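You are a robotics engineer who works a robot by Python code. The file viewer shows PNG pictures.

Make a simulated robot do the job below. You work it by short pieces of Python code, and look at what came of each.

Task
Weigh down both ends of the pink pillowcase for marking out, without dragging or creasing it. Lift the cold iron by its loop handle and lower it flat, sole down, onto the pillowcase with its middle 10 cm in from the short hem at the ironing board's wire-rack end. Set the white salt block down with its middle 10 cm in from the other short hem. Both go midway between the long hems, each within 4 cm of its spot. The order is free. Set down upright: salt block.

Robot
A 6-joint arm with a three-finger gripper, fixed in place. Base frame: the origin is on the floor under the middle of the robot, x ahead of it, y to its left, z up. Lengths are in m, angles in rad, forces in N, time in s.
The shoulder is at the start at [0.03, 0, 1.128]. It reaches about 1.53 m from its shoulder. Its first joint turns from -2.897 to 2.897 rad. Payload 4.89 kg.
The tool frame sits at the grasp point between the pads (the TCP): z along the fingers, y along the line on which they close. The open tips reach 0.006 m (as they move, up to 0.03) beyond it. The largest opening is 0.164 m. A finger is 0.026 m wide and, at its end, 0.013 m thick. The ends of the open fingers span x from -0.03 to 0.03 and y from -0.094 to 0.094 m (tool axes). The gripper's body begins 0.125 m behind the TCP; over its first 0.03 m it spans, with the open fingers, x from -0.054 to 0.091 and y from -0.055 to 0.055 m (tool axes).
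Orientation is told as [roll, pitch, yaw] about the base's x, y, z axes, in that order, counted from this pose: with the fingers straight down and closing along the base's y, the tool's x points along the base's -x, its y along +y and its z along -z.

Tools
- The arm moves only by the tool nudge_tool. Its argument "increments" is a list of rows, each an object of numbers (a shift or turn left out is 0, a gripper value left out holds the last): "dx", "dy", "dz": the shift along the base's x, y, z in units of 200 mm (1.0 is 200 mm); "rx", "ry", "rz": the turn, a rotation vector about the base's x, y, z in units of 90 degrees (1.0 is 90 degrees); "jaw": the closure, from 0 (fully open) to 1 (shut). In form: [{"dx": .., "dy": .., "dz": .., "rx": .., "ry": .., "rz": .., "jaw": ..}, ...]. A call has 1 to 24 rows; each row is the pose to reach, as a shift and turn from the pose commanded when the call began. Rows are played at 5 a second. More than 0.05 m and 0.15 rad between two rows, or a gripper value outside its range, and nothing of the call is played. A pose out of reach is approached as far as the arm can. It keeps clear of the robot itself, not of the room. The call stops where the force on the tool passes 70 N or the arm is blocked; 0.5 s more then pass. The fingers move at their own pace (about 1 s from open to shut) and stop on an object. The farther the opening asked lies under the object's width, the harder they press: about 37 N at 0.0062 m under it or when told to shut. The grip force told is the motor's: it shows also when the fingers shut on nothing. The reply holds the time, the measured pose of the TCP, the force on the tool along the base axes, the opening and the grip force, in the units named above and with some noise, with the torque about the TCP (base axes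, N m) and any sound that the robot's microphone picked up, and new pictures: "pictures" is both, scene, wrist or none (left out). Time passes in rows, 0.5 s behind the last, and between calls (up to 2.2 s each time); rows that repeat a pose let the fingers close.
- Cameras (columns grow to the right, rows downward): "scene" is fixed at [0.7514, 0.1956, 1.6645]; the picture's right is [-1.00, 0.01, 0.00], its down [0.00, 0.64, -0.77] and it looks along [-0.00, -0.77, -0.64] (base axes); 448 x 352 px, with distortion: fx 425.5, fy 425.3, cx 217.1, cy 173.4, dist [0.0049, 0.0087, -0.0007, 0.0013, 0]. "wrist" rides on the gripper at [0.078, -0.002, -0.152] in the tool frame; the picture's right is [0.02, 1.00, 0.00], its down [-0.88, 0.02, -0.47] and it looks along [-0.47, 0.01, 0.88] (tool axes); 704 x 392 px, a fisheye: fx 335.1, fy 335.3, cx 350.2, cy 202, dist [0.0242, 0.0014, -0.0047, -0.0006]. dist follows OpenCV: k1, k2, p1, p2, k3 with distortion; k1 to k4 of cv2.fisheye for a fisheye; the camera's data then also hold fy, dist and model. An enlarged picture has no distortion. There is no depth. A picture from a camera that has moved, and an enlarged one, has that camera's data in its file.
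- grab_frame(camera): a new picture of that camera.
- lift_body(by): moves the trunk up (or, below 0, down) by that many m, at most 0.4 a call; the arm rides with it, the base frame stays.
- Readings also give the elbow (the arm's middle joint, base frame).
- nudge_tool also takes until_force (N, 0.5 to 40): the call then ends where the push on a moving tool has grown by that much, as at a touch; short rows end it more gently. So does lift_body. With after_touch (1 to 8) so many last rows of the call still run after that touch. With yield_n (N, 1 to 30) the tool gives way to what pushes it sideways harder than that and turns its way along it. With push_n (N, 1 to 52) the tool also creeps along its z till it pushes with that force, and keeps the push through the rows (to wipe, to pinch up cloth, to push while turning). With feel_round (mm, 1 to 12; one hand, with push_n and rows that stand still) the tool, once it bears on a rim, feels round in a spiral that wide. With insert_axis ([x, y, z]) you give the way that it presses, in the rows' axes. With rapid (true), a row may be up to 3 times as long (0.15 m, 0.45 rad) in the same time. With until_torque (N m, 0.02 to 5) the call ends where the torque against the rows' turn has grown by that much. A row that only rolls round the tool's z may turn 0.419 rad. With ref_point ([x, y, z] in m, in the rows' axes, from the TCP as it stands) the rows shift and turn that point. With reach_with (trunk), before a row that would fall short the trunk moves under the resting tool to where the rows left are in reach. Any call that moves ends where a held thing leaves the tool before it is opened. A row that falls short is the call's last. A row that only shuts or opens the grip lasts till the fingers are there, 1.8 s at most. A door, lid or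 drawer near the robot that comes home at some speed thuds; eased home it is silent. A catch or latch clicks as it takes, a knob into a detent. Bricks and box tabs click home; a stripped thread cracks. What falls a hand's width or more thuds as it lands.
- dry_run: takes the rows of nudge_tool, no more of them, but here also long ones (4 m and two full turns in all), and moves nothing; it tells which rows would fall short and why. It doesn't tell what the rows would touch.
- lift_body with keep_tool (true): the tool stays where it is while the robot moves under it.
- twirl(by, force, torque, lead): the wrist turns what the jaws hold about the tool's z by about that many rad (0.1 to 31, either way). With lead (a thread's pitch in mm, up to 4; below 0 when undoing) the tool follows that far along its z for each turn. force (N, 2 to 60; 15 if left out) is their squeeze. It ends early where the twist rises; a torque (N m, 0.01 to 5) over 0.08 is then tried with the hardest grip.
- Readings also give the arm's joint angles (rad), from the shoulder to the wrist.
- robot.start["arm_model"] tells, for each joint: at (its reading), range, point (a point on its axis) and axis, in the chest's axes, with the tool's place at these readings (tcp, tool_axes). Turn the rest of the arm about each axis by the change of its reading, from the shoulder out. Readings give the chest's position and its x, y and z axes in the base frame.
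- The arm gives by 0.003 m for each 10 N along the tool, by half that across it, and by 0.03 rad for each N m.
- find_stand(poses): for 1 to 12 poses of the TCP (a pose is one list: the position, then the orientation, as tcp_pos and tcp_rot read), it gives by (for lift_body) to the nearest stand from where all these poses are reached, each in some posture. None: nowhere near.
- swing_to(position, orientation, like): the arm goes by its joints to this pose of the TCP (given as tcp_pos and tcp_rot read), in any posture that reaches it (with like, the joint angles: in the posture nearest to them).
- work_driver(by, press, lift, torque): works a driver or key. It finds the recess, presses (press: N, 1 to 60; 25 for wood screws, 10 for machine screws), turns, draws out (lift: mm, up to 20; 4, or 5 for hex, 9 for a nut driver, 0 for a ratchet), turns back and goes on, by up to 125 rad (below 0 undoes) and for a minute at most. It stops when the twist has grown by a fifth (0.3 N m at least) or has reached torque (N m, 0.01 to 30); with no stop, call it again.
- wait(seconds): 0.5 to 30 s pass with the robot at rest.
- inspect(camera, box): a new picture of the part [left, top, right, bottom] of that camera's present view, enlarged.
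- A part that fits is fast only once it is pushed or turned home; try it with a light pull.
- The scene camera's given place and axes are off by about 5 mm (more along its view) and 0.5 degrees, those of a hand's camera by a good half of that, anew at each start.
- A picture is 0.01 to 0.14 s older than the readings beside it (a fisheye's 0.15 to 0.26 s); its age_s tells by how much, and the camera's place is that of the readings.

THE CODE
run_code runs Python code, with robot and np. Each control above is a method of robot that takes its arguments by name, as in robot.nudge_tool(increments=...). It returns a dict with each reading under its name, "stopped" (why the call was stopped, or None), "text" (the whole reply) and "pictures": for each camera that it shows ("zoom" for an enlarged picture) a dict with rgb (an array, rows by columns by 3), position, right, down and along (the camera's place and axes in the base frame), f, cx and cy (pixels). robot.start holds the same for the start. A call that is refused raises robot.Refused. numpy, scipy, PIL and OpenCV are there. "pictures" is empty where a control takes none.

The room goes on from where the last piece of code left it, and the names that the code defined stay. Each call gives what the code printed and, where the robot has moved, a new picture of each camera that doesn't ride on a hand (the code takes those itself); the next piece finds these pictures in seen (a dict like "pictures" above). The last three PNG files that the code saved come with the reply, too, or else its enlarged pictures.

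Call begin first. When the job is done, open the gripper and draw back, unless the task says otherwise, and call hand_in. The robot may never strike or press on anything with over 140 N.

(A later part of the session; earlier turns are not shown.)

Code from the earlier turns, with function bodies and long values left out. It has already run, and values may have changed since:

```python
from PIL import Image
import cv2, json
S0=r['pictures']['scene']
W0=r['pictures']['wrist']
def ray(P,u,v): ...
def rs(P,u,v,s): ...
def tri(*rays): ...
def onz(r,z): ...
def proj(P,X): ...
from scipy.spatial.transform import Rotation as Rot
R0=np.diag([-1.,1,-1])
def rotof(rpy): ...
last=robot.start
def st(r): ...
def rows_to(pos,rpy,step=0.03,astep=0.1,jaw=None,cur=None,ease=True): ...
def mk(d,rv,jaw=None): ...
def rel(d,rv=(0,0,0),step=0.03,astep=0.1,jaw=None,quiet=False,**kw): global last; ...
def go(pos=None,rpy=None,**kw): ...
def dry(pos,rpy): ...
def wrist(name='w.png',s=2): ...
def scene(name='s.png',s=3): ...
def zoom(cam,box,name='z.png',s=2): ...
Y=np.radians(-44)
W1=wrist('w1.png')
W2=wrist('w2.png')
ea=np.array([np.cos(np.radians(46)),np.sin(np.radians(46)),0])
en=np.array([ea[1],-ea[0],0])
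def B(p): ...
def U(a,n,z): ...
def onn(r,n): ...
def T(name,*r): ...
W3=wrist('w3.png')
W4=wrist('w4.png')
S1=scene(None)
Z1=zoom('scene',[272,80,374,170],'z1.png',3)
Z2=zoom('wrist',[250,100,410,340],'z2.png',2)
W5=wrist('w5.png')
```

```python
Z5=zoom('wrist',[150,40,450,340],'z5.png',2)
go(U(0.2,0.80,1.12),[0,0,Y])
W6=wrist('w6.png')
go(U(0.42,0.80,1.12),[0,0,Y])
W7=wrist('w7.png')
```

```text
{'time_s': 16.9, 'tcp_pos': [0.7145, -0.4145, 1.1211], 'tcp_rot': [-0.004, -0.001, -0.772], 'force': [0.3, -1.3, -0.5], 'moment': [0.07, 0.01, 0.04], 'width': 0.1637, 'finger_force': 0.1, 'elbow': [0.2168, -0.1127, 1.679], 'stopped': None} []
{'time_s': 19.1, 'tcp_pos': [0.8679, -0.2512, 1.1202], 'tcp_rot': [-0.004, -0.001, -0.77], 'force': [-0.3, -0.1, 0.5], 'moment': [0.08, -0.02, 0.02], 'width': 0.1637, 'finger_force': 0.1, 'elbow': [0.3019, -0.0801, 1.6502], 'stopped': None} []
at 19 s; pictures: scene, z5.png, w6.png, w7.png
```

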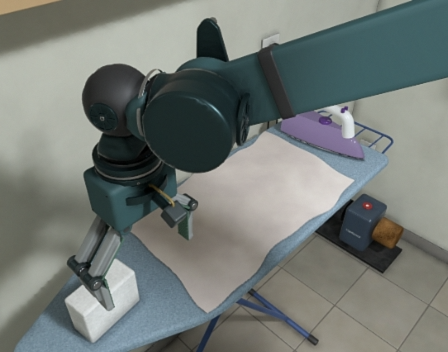

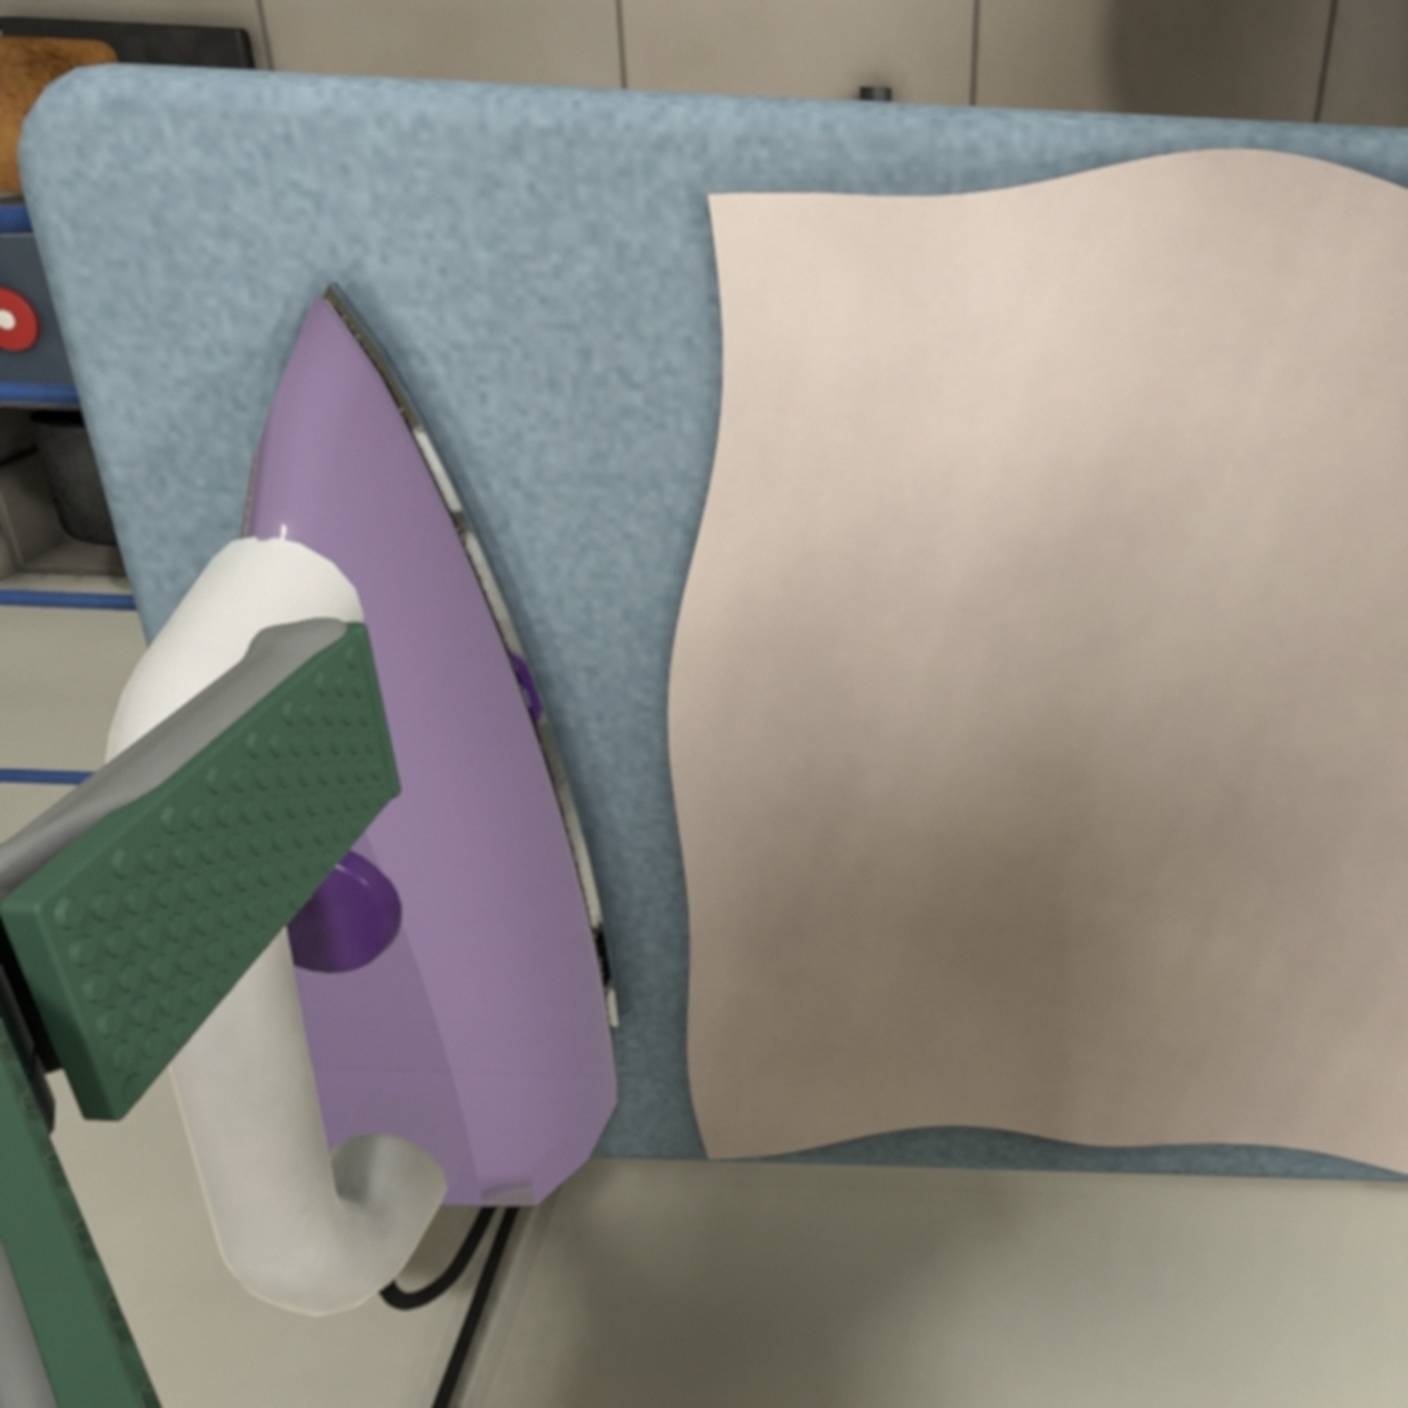

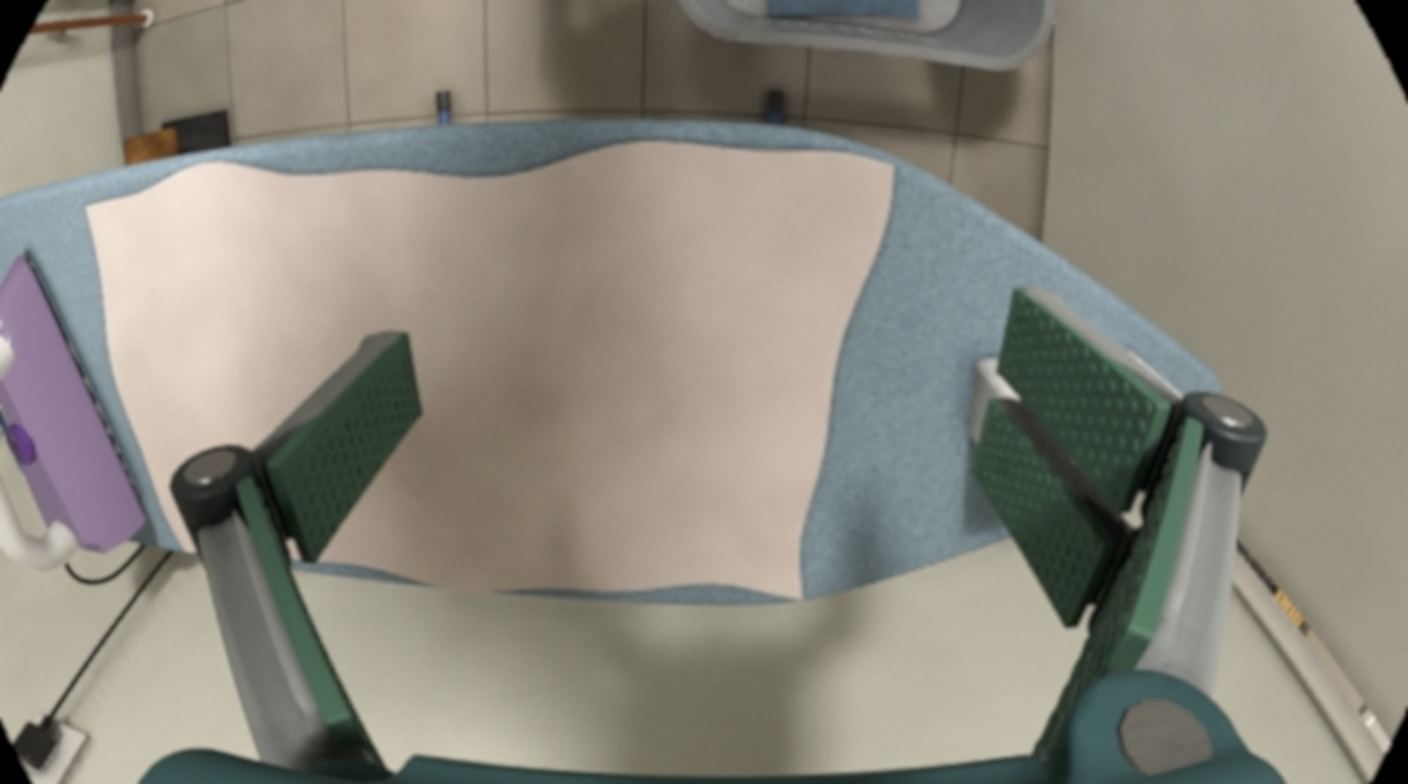

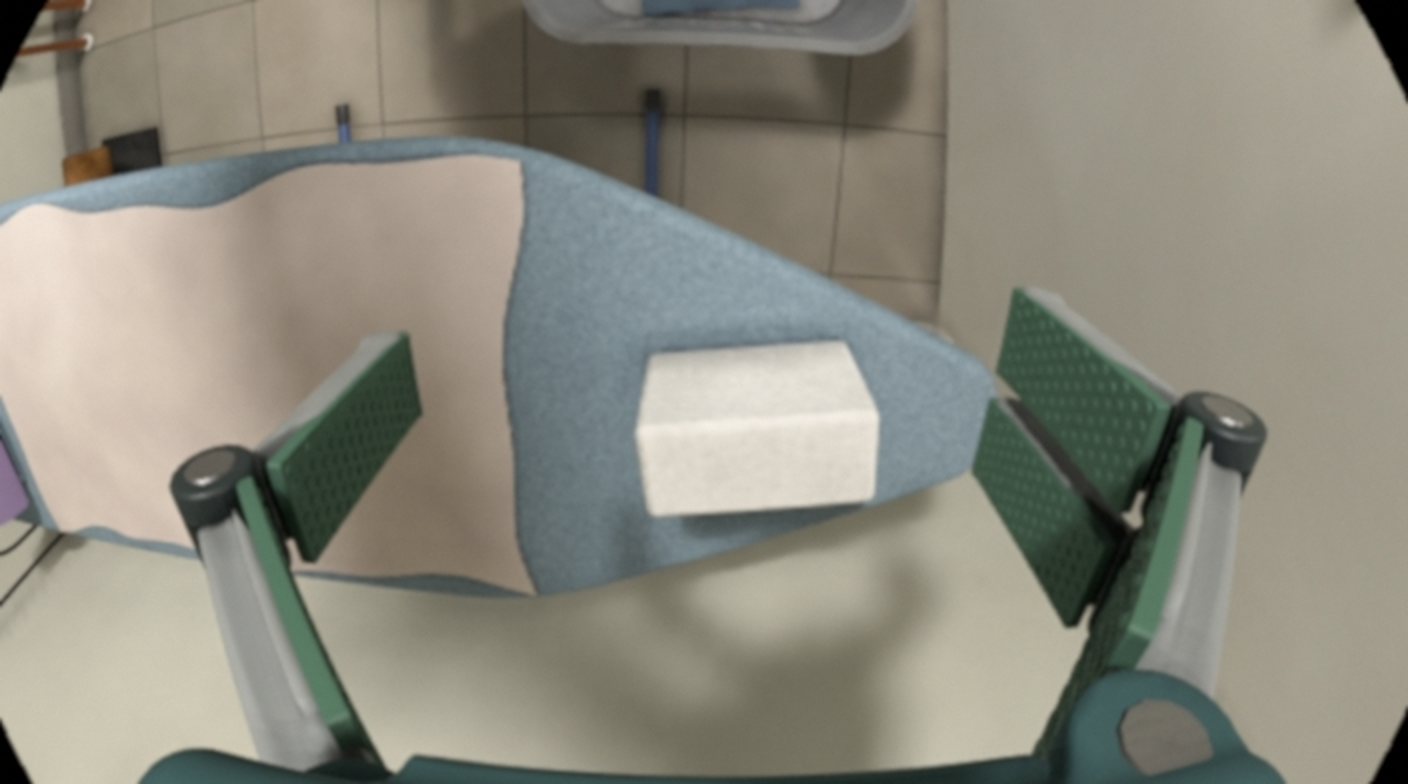

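```python
from scipy.optimize import least_squares
S7=scene('s7.png')
Z7=zoom('wrist',[290,140,470,290],'z7.png',2)
obs={
'A':[(S0,800,393,3),(W2,338,80,2),(W1,376,664,2),(W3,374,613,2),(W4,754,595,2),(W5,570,597,2),(Z2,982,1127,2),(Z5,708,1158,2)],
'B':[(S0,1063,541,3),(W0,201,54,2),(W1,304,381,2),(W3,305,274,2),(W4,825,185,2),(W5,575,124,2),(Z5,708,195,2),(W6,86,207,2)],
'C':[(S0,623,938,3),(W0,820,592,2),(W3,1112,301,2),(W4,1394,281,2),(W5,1362,235,2),(W6,894,166,2),(W7,521,161,2)],
'D':[(S0,353,672,3),(W0,541,741,2),(W1,932,682,2),(W2,986,84,2),(W3,980,631,2),(W4,1266,563,2),(W6,803,599,2),(W7,537,595,2)],
'tip':[(Z1,1158,936,3),(Z2,723,75,2),(Z5,333,284,2),(W6,27,252,2),(W3,210,311,2)],
'btnR':[(Z1,908,340,3),(Z2,720,795,2),(W2,83,129,2),(W1,177,597,2)],
'btnL':[(Z1,943,317,3),(Z2,633,792,2),(W2,68,136,2),(W1,163,595,2)],
'dial':[(Z1,698,463,3),(W2,143,84,2),(W6,20,444,2)],
'soleR':[(Z1,195,622,3),(Z5,617,1025,2)],
'foot1':[(S0,944,1025,3),(W0,524,43,2),(W1,534,178,2),(W3,545,128,2),(W4,739,99,2),(W6,443,93,2),(W7,342,106,2)],
'b_fi':[(S0,347,776,3),(W2,1211,122,2),(W7,651,514,2)],
'b_fn':[(S0,195,903,3),(W2,1320,145,2),(W7,873,499,2)],
'b_nn':[(S0,250,946,3),(W2,1360,118,2),(W7,877,411,2)],
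'b_ni':[(S0,402,815,3),(W2,1245,83,2),(W7,638,428,2)],
'b_bni':[(S0,418,899,3),(W7,651,354,2)],
'b_bnn':[(S0,279,1029,3),(W7,845,341,2)],
'pl1':[(S0,787,119,3),(W2,301,384,2)],'pl2':[(S0,783,194,3),(W2,307,299,2)],
}
CAL={'s':np.zeros(6),'w':np.zeros(6)}
def isscene(P): return np.linalg.norm(np.array(P['position'])-S0['position'])<1e-3
def fix(P,cal=None):
    cal=cal or CAL
    c=cal['s' if isscene(P) else 'w']
    M=np.stack([P['right'],P['down'],P['along']],1)
    M2=M@Rot.from_rotvec(c[3:]).as_matrix()
    Q=dict(P);Q['position']=np.array(P['position'])+M@c[:3];Q['right'],Q['down'],Q['along']=M2.T
    return Q
def R_(P,u,v,s): return rs(fix(P),u,v,s)
names=list(obs)
X0=np.concatenate([tri(*[rs(*o) for o in obs[n]])[0] for n in names])
def res(x):
    cal={'s':x[:6],'w':x[6:12]};out=[x[:3]/.005,x[3:6]/.009,x[6:9]/.003,x[9:12]/.005]
    for i,n in enumerate(names):
        X=x[12+3*i:15+3*i]
        for P,u,v,s in obs[n]:
            o,d=rs(fix(P,cal),u,v,s); w=X-o
            out.append(np.cross(w/np.linalg.norm(w),d)/(0.002 if isscene(P) else 0.004))
    return np.concatenate(out)
sol=least_squares(res,np.r_[np.zeros(12),X0],loss='soft_l1')
CAL={'s':sol.x[:6],'w':sol.x[6:12]};print(CAL,np.sqrt(np.mean(sol.fun**2)))
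PT={}
for i,n in enumerate(names):
    PT[n]=sol.x[12+3*i:15+3*i]; print(n,B(PT[n]),tri(*[R_(*o) for o in obs[n]])[1])
```

```text
{'s': array([-0.00581897, -0.00453424, -0.00119765,  0.00339926,  0.002621  ,
       -0.00062207]), 'w': array([-0.00015751, -0.00066385, -0.00275049, -0.00213958,  0.00291419,
       -0.00094527])} 0.38726230034473613
A [-0.3124  1.1141  0.8792] [0.0035, 0.0009, 0.0015, 0.0015, 0.0015, 0.0009, 0.0023, 0.0019]
B [-0.2897  0.7692  0.8749] [0.0014, 0.0003, 0.0009, 0.0006, 0.0007, 0.0009, 0.0001, 0.0005]
C [0.3141 0.7724 0.879 ] [0.0014, 0.0015, 0.0012, 0.0019, 0.0016, 0.0017, 0.0021]
D [0.2906 1.1174 0.8789] [0.0007, 0.0005, 0.0022, 0.0008, 0.0013, 0.0002, 0.0026, 0.0026]
tip [-0.3927  0.7951  0.8773] [0.0006, 0.0006, 0.0012, 0.001, 0.0012]
btnR [-0.386   0.8966  1.0169] [0.0013, 0.0012, 0.0014, 0.0009]
btnL [-0.402   0.8958  1.0183] [0.0011, 0.0009, 0.0009, 0.0005]
dial [-0.3895  0.9457  0.9567] [0.0015, 0.0004, 0.0015]
soleR [-0.3461  1.0664  0.8634] [0.0047, 0.0047]
foot1 [-0.2965  0.7534 -0.007 ] [0.0044, 0.0021, 0.0015, 0.0037, 0.0008, 0.0044, 0.0014]
b_fi [0.3978 0.9524 0.9774] [0.001, 0.0006, 0.0005]
b_fn [0.5231 0.9422 0.9736] [0.0015, 0.0002, 0.0014]
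b_nn [0.5166 0.8882 0.9727] [0.0008, 0.0007, 0.0015]
b_ni [0.3908 0.9016 0.9712] [0.0002, 0.001, 0.0013]
b_bni [0.3919 0.9    0.8782] [0.0002, 0.0002]
b_bnn [0.5173 0.8869 0.8799] [0.0, 0.0]
pl1 [-0.3522  1.1865  1.1586] [0.0009, 0.0009]
pl2 [-0.3546  1.187   1.0751] [0.0, 0.0]
at 19 s; pictures: s7.png, z7.png
```

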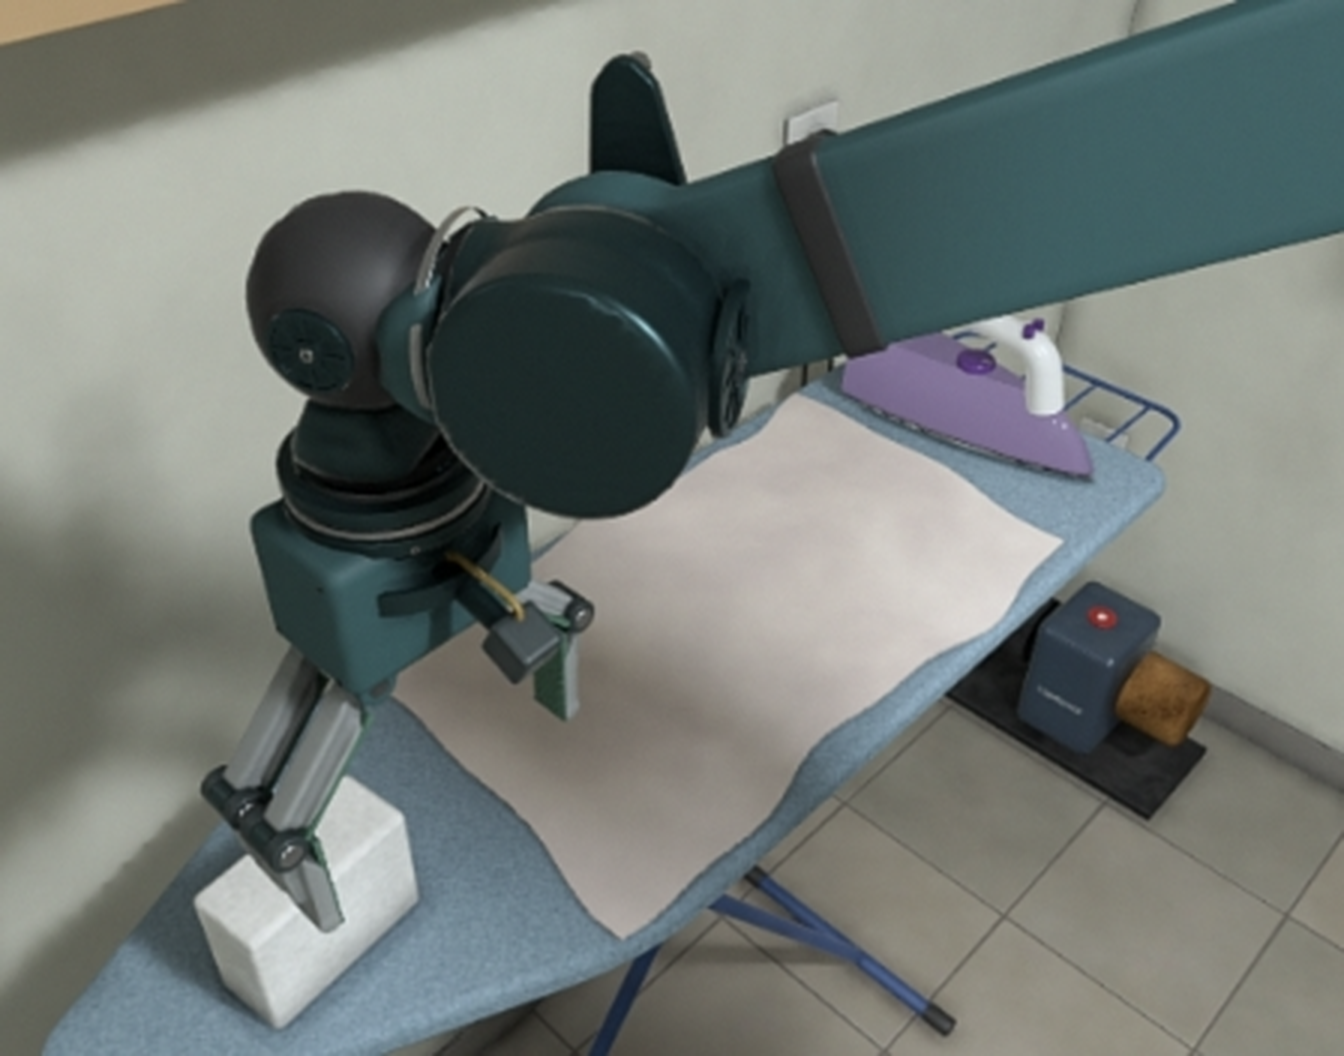

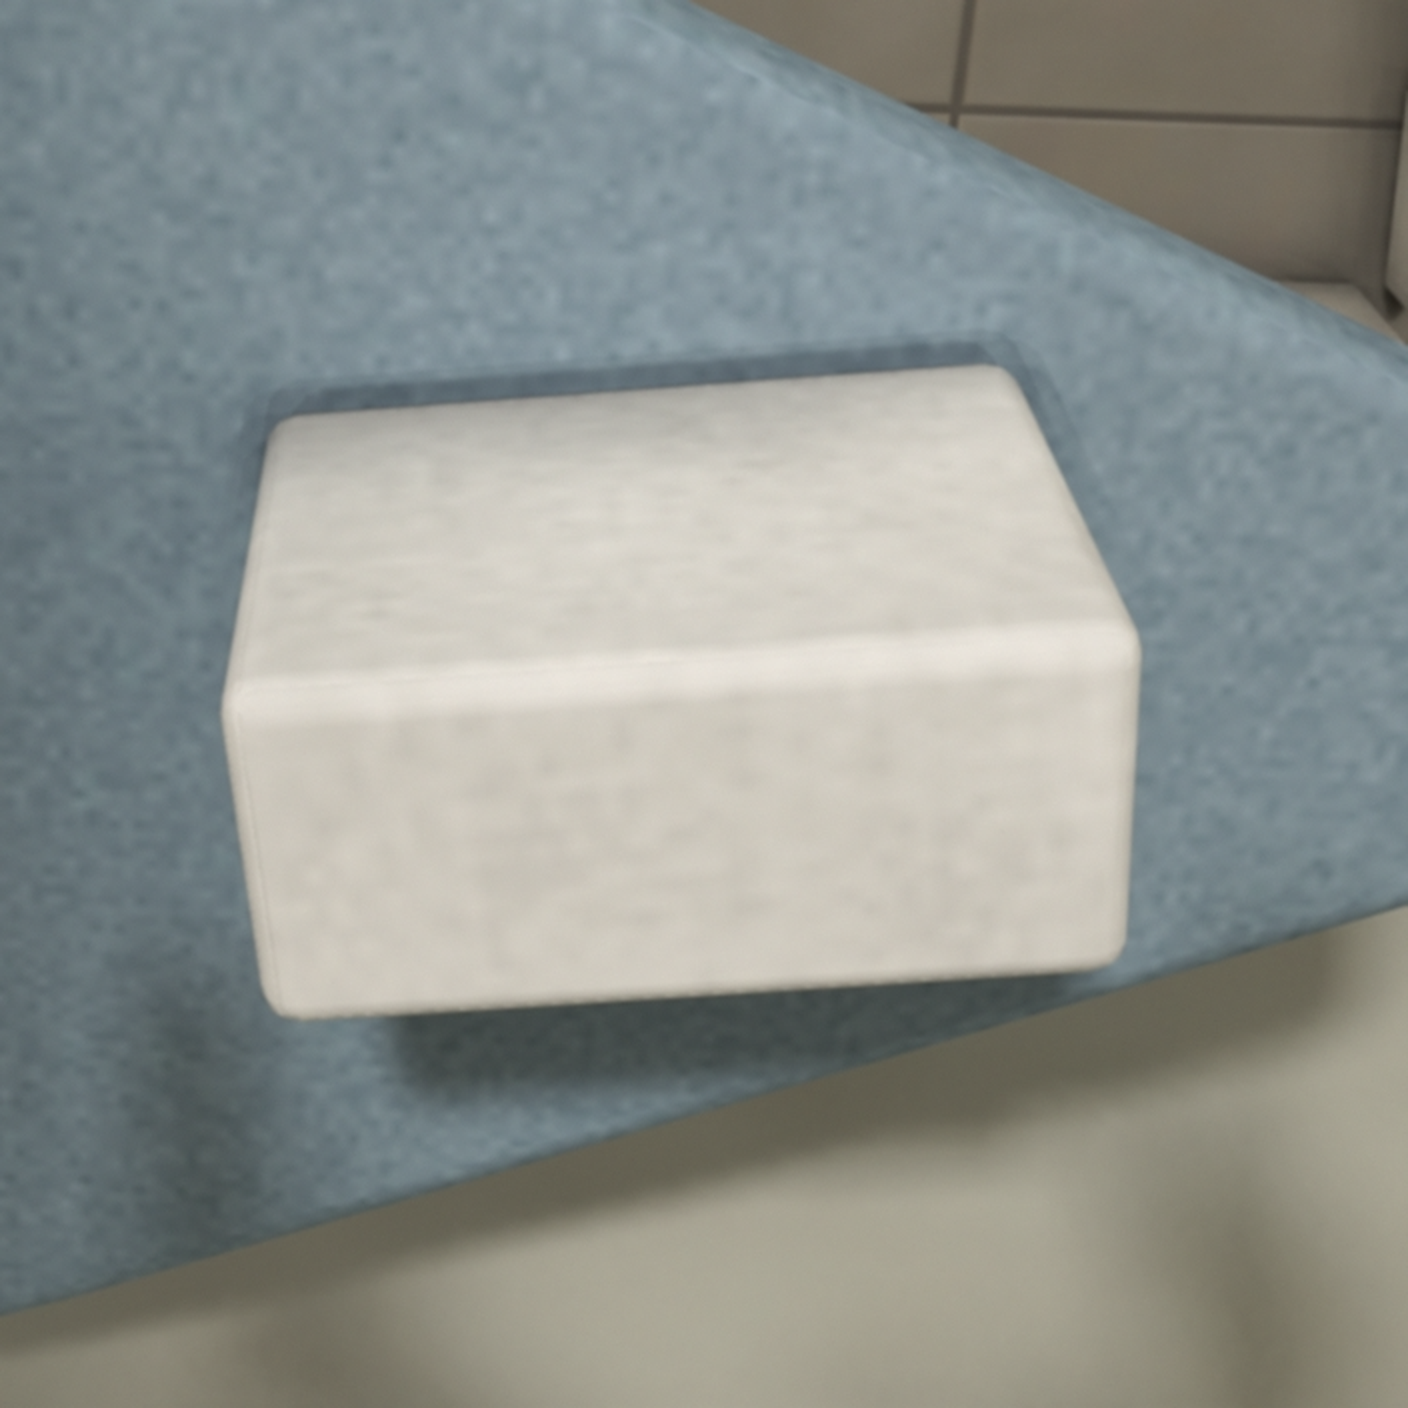

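```python
def ortho(P,z=0.877,a0=-0.5,a1=0.65,n0=0.7,n1=1.2,k=1200):
    aa=np.arange(a0,a1,1/k);nn=np.arange(n0,n1,1/k)
    A,N=np.meshgrid(aa,nn)
    X=A.reshape(-1,1)*ea+N.reshape(-1,1)*en+np.array([0,0,z])
    uv=proj(fix(P),X).astype(np.float32).reshape(*A.shape,2)
    return cv2.remap(P['rgb'],uv[...,0],uv[...,1],cv2.INTER_CUBIC),aa,nn
def gridim(im,aa,nn):
    im=im.copy()
    for a in np.arange(-0.5,0.7,0.1):
        i=int(np.argmin(abs(aa-a))); cv2.line(im,(i,0),(i,im.shape[0]),(255,255,0),1); cv2.putText(im,'%.1f'%a,(i+2,12),0,0.4,(255,0,0))
    for n in np.arange(0.7,1.2,0.1):
        i=int(np.argmin(abs(nn-n))); cv2.line(im,(0,i),(im.shape[1],i),(255,255,0),1); cv2.putText(im,'%.1f'%n,(2,i+12),0,0.4,(255,0,0))
    return im
o1,aa,nn=ortho(S1); o2,_,_=ortho(W5)
Image.fromarray(np.vstack([gridim(o1,aa,nn),gridim(o2,aa,nn)])).save('o.png')
def pinkmask(im):
    f=cv2.GaussianBlur(im,(0,0),2).astype(float)
    m=((f[...,0]-f[...,2])>-8)&(f[...,0]>f[...,1]+3)&(f[...,0]>f[...,2]+2)
    n,l,s,c=cv2.connectedComponentsWithStats(m.astype(np.uint8))
    return l==(1+np.argmax(s[1:,4]))
M0=pinkmask(o1)
for n in np.arange(0.79,1.11,0.03):
    i=np.argmin(abs(nn-n)); w=np.where(M0[i])[0]; print('n %.2f'%n,aa[w[0]].round(3),aa[w[-1]].round(3))
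for a in np.arange(-0.28,0.29,0.04):
    i=np.argmin(abs(aa-a)); w=np.where(M0[:,i])[0]; print('a %.2f'%a,nn[w[0]].round(3),nn[w[-1]].round(3),((nn[w[0]]+nn[w[-1]])/2).round(3))
def ona(r,a):
    o,d=r; return o+d*(a-o@ea)/(d@ea)
print('handle')
for uv in [(500,160),(620,200),(860,318),(520,270),(860,440),(680,290),(380,350),(965,650),(452,308),(326,268)]:
    print(uv,B(ona(R_(Z1,*uv,3),-0.394)))
for uv,z in [((605,850),.998),((760,850),.998),((612,1230),.998),((752,1230),.998),((507,900),.885),((909,900),.885),((583,1176),.95),((803,1182),.95),((532,1174),.945),((853,1183),.945)]:
    print(uv,B(onz(R_(Z2,*uv,2),z)))
T('heel top R',R_(Z2,853,1183,2),R_(Z5,538,1204,2),R_(Z1,232,402,3))
print(B(T('heel top R',R_(Z2,853,1183,2),R_(Z5,538,1204,2),R_(Z1,232,402,3))))
print(B(onz(R_(Z1,195,625,3),0.877)),B(onz(R_(Z5,617,1025,2),0.877)))
print([B(onn(R_(W2,*uv,2),1.195)) for uv in [(125,662),(700,735),(1228,675)]])
for z in (1.47,1.48):
    print(z,[B(onz(r,z)) for r in (R_(W2,0,712,2),R_(W2,1362,725,2),R_(S0,0,45,3),R_(S0,185,0,3))])
```

```text
n 0.79 -0.28 0.312
n 0.82 -0.28 0.308
n 0.85 -0.284 0.299
n 0.88 -0.291 0.292
n 0.91 -0.302 0.287
n 0.94 -0.305 0.286
n 0.97 -0.302 0.288
n 1.00 -0.303 0.284
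n 1.03 -0.304 0.28
n 1.06 -0.307 0.279
n 1.09 -0.307 0.281
a -0.28 0.789 1.107 0.948
a -0.24 0.773 1.093 0.933
a -0.20 0.769 1.09 0.93
a -0.16 0.761 1.098 0.93
a -0.12 0.763 1.098 0.93
a -0.08 0.775 1.1 0.938
a -0.04 0.778 1.11 0.944
a 0.00 0.779 1.122 0.95
a 0.04 0.785 1.115 0.95
a 0.08 0.788 1.109 0.949
a 0.12 0.78 1.108 0.944
a 0.16 0.77 1.107 0.938
a 0.20 0.772 1.098 0.935
a 0.24 0.774 1.101 0.938
a 0.28 0.773 1.113 0.943
handle
(500, 160) [-0.394   1.0229  1.0171]
(620, 200) [-0.394   0.9857  1.0195]
(860, 318) [-0.394   0.9125  1.0137]
(520, 270) [-0.394   1.0117  0.9881]
(860, 440) [-0.394   0.9055  0.9803]
(680, 290) [-0.394   0.9639  1.0012]
(380, 350) [-0.394   1.0513  0.9469]
(965, 650) [-0.394   0.8646  0.934 ]
(452, 308) [-0.394   1.0307  0.9687]
(326, 268) [-0.394   1.0722  0.9646]
(605, 850) [-0.4103  0.925   0.998 ]
(760, 850) [-0.3786  0.9241  0.998 ]
(612, 1230) [-0.412   1.0338  0.998 ]
(752, 1230) [-0.3794  1.033   0.998 ]
(507, 900) [-0.4533  1.0273  0.885 ]
(909, 900) [-0.3388  1.0242  0.885 ]
(583, 1176) [-0.4256  1.067   0.95  ]
(803, 1182) [-0.3674  1.0676  0.95  ]
(532, 1174) [-0.4399  1.0718  0.945 ]
(853, 1183) [-0.3539  1.0729  0.945 ]
heel top R [ 0.5264 -1.0003  0.9418] [-0.3539  1.0735  0.9418] [0.0018, 0.0014, 0.0032]
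heel top R [ 0.5264 -1.0003  0.9418] [-0.3539  1.0735  0.9418] [0.0018, 0.0014, 0.0032]
[-0.3539  1.0735  0.9418]
[-0.3365  1.0636  0.877 ] [-0.3413  1.0523  0.877 ]
[array([-0.6342,  1.195 ,  1.4849]), array([0.0384, 1.195 , 1.4758]), array([0.6475, 1.195 , 1.4747])]
1.47 [array([-0.5819,  0.9638,  1.47  ]), array([0.6381, 0.9805, 1.47  ]), array([0.4482, 1.0191, 1.47  ]), array([0.3574, 1.0166, 1.47  ])]
1.48 [array([-0.6056,  0.9778,  1.48  ]), array([0.6621, 0.9951, 1.48  ]), array([0.4591, 0.9884, 1.48  ]), array([0.3728, 0.9861, 1.48  ])]
at 19 s; pictures: o.png
```

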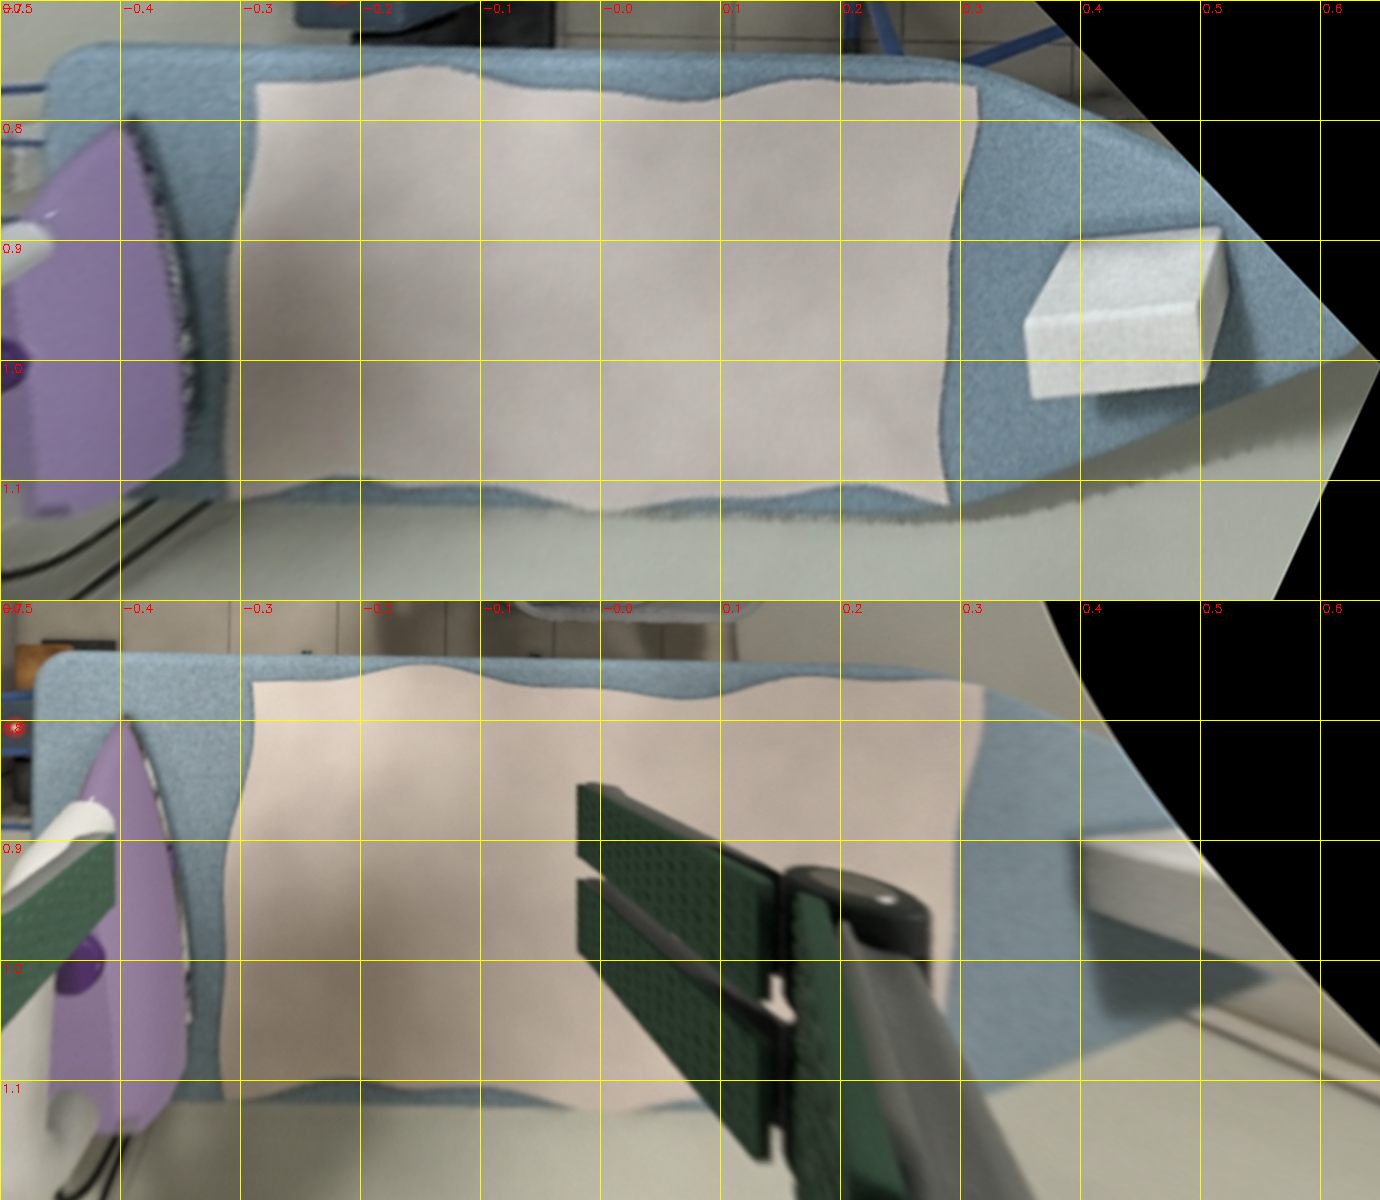

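```python
YB=np.radians(51.8)
dry(U(0.42,0.80,1.07),[0,0,YB])
go(U(0.42,0.80,1.07),[0,0,YB])
go(U(0.457,0.921,1.045),[0,0,YB],jaw=0.3,step=0.02)
W8=wrist('w8.png'); S8=scene('s8.png')
```

```text
every row is in reach
{'time_s': 23.0, 'tcp_pos': [0.8672, -0.2555, 1.0684], 'tcp_rot': [0.008, -0.003, 0.906], 'force': [-0.5, 0.9, 0.0], 'moment': [0.03, 0.01, -0.04], 'width': 0.1637, 'finger_force': 0.2, 'elbow': [0.3207, -0.0927, 1.6374], 'stopped': None} []
{'time_s': 24.9, 'tcp_pos': [0.9805, -0.3112, 1.046], 'tcp_rot': [0.004, 0.002, 0.903], 'force': [0.8, -1.2, -0.6], 'moment': [-0.01, -0.03, -0.02], 'width': 0.1148, 'finger_force': 0.1, 'elbow': [0.4133, -0.1245, 1.5653], 'stopped': None} []
at 25 s; pictures: scene, w8.png, s8.png
```

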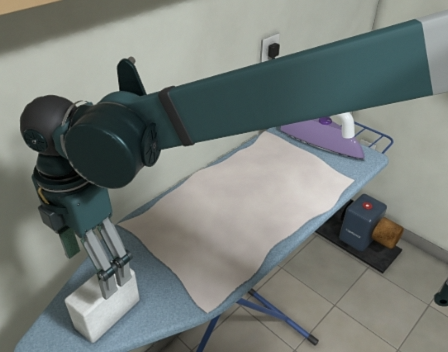

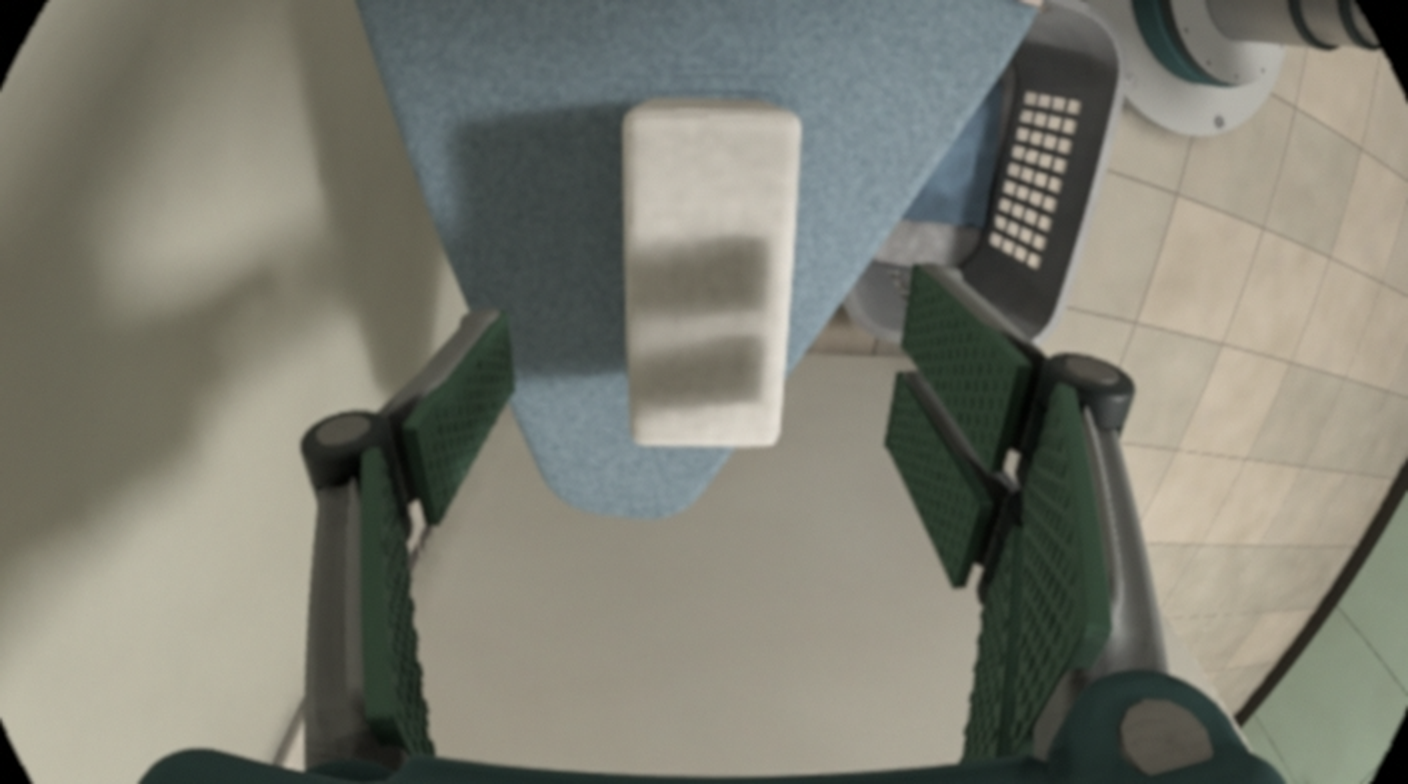

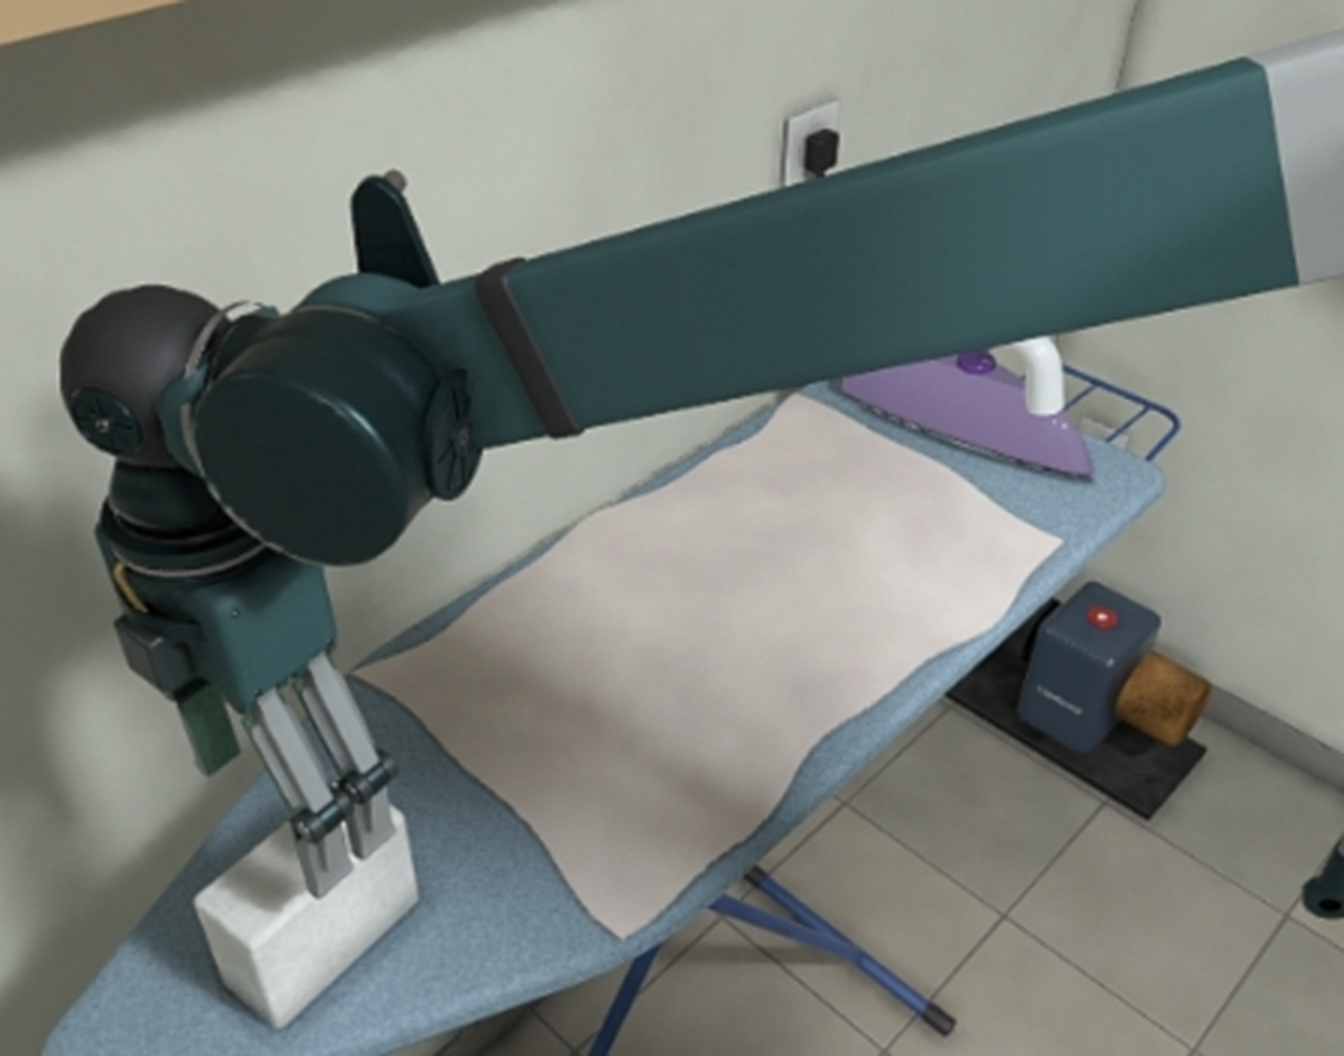

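```python
c=[onz(R_(W8,*uv,2),0.974) for uv in [(623,113),(801,118),(779,446),(634,445)]]
for p in c: print(B(p))
cb=np.mean(c,0); print('centre',cb,B(cb))
d=(c[2]+c[3]-c[0]-c[1])/2; print(np.degrees(np.arctan2(d[1],d[0])),np.linalg.norm(d),np.linalg.norm(c[0]-c[1]),np.linalg.norm(c[2]-c[3]))
# finger tips as a check of the camera
tp=np.array(last['tcp_pos'])
for uv in [(510,313),(515,388),(914,268),(902,345),(897,373),(885,442)]:
    o,dd=R_(W8,*uv,2); Rt=rotof(last['tcp_rot']).as_matrix()@R0
    ot=Rt.T@(o-tp); dt=Rt.T@dd; y=np.sign(uv[0]-700)*last['width']/2
    print(uv,(ot+dt*(y-ot[1])/dt[1]).round(4))
```

```text
[0.3939 0.9548 0.974 ]
[0.3883 0.8965 0.974 ]
[0.5137 0.883  0.974 ]
[0.52   0.9405 0.974 ]
centre [ 0.976225 -0.311625  0.974   ] [0.454  0.9187 0.974 ]
52.29190836178676 0.12646353229291035 0.05864349921346788 0.057886095048811204
(510, 313) [ 0.0111 -0.0574  0.029 ]
(515, 388) [-0.0125 -0.0574  0.0258]
(914, 268) [0.0314 0.0574 0.0166]
(902, 345) [0.0081 0.0574 0.0172]
(897, 373) [-0.001   0.0574  0.0177]
(885, 442) [-0.0247  0.0574  0.0178]
at 25 s; pictures: none, as the robot has not moved
```

```python
YB=np.radians(52.1)
go(U(0.455,0.9185,1.02),[0,0,YB],step=0.015)
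go(U(0.455,0.9185,0.950),[0,0,YB],step=0.012,until_force=6)
W9=wrist('w9.png')
```

```text
{'time_s': 25.9, 'tcp_pos': [0.9765, -0.3114, 1.0207], 'tcp_rot': [-0.003, 0.005, 0.911], 'force': [-0.1, 0.6, 0.0], 'moment': [0.0, -0.02, 0.01], 'width': 0.1148, 'finger_force': 0.0, 'elbow': [0.4165, -0.1259, 1.5572], 'stopped': None} []
{'time_s': 29.1, 'tcp_pos': [0.9769, -0.3111, 0.9484], 'tcp_rot': [-0.003, 0.005, 0.911], 'force': [0.7, -0.7, 0.4], 'moment': [0.01, 0.07, 0.01], 'width': 0.1148, 'finger_force': 0.1, 'elbow': [0.4361, -0.135, 1.5365], 'stopped': None} []
at 29 s; pictures: scene, w9.png
```

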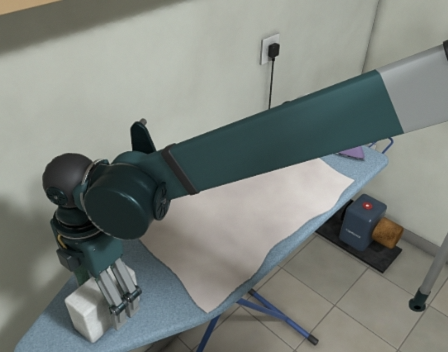

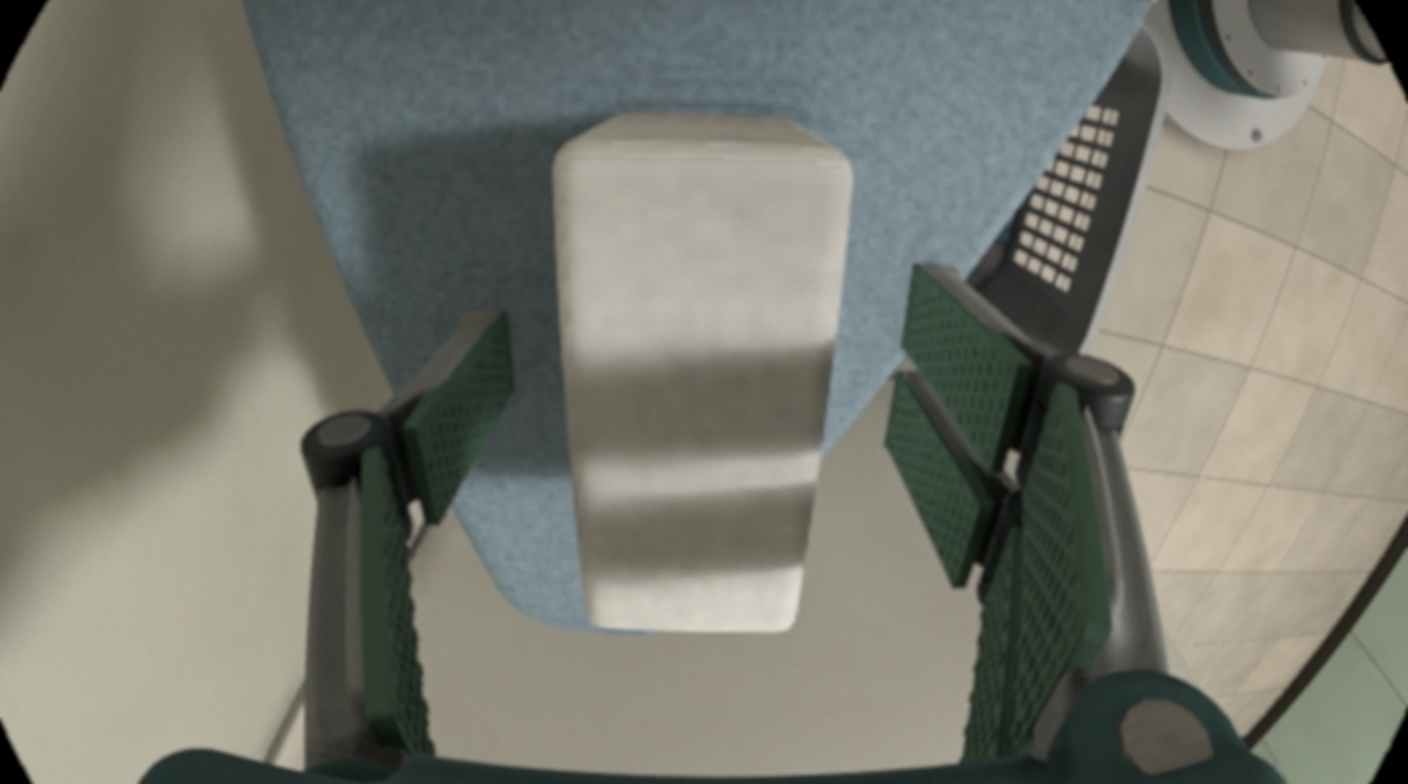

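```python
def jaw(vals):
    global last
    last=robot.nudge_tool(increments=[{'jaw':float(v)} for v in vals]); st(last)
jaw([0.4,0.5,0.55,0.58,0.6,0.62,0.64,0.66,0.68,0.72,0.8,1,1,1])
W10=wrist('w10.png')
```

```text
{'time_s': 33.1, 'tcp_pos': [0.976, -0.3114, 0.9503], 'tcp_rot': [-0.002, -0.004, 0.908], 'force': [2.2, -2.3, -0.2], 'moment': [0.3, -0.35, -0.35], 'width': 0.0603, 'finger_force': 35.9, 'elbow': [0.439, -0.1353, 1.536], 'stopped': None} []
at 33 s; pictures: scene, w10.png
```

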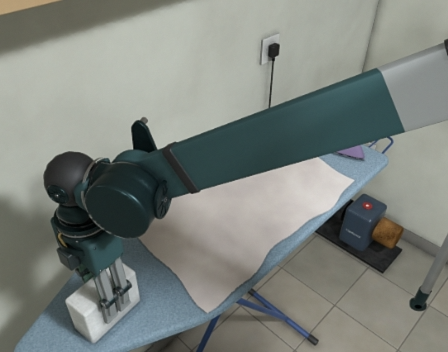

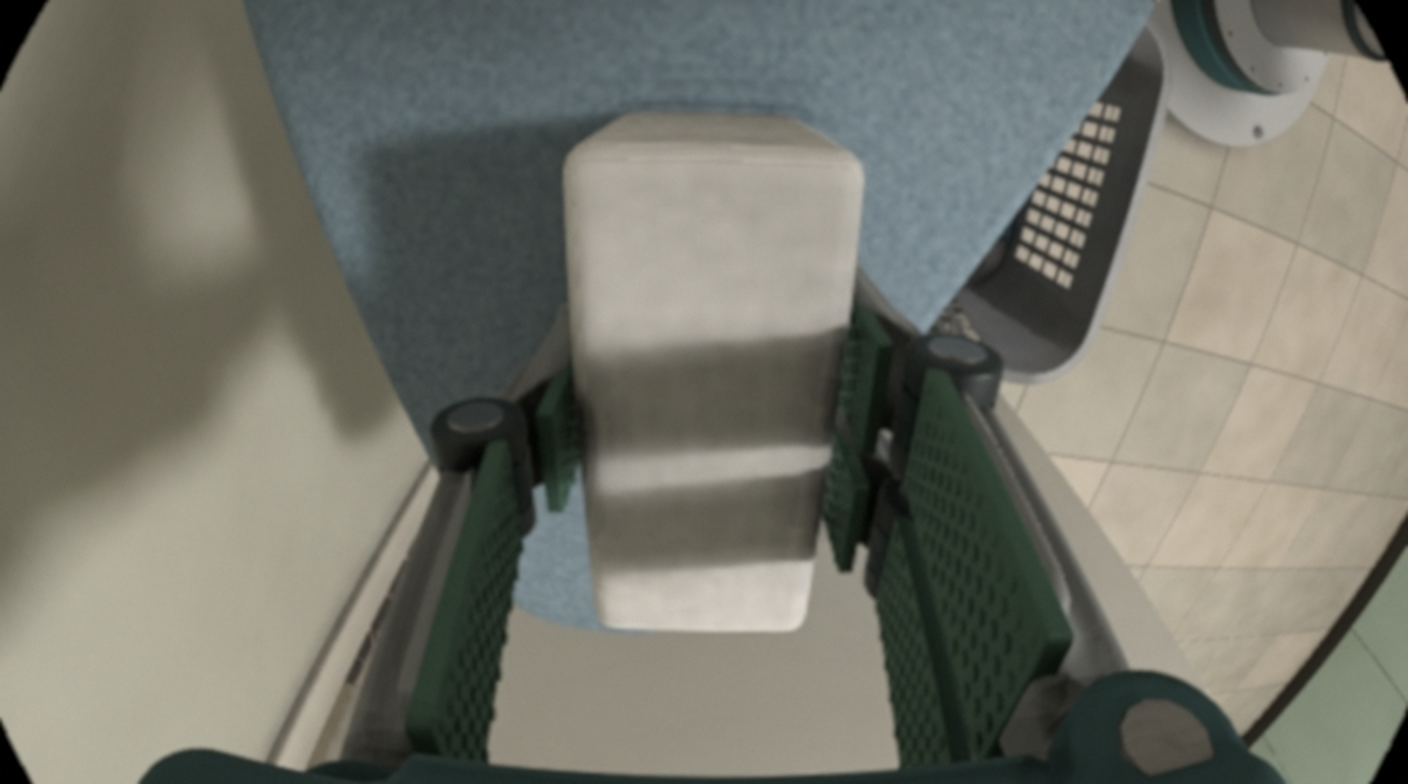

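```python
rel([0,0,0.012],step=0.003)
rel([0,0,0.035],step=0.007)
last=robot.wait(seconds=1); st(last)
W11=wrist('w11.png'); zoom('scene',[30,215,180,350],'z11.png',2);
```

```text
{'time_s': 34.7, 'tcp_pos': [0.9753, -0.3105, 0.9608], 'tcp_rot': [-0.002, -0.005, 0.909], 'force': [0.9, -0.8, -14.5], 'moment': [-0.02, -0.01, -0.02], 'width': 0.0603, 'finger_force': 35.8, 'elbow': [0.4334, -0.1314, 1.5415], 'stopped': None} []
{'time_s': 36.6, 'tcp_pos': [0.9744, -0.3105, 0.9957], 'tcp_rot': [-0.006, -0.006, 0.907], 'force': [3.1, -2.3, 0.0], 'moment': [-0.01, -0.09, 0.0], 'width': 0.0603, 'finger_force': 35.9, 'elbow': [0.4205, -0.1291, 1.5528], 'stopped': None} []
{'time_s': 37.6, 'tcp_pos': [0.9743, -0.3105, 0.9956], 'tcp_rot': [-0.006, -0.005, 0.908], 'force': [2.5, -1.7, -0.2], 'moment': [0.23, -0.22, -0.01], 'width': 0.0603, 'finger_force': 36.8, 'elbow': [0.4205, -0.1291, 1.5528], 'stopped': None} []
at 38 s; pictures: scene, w11.png, z11.png
```

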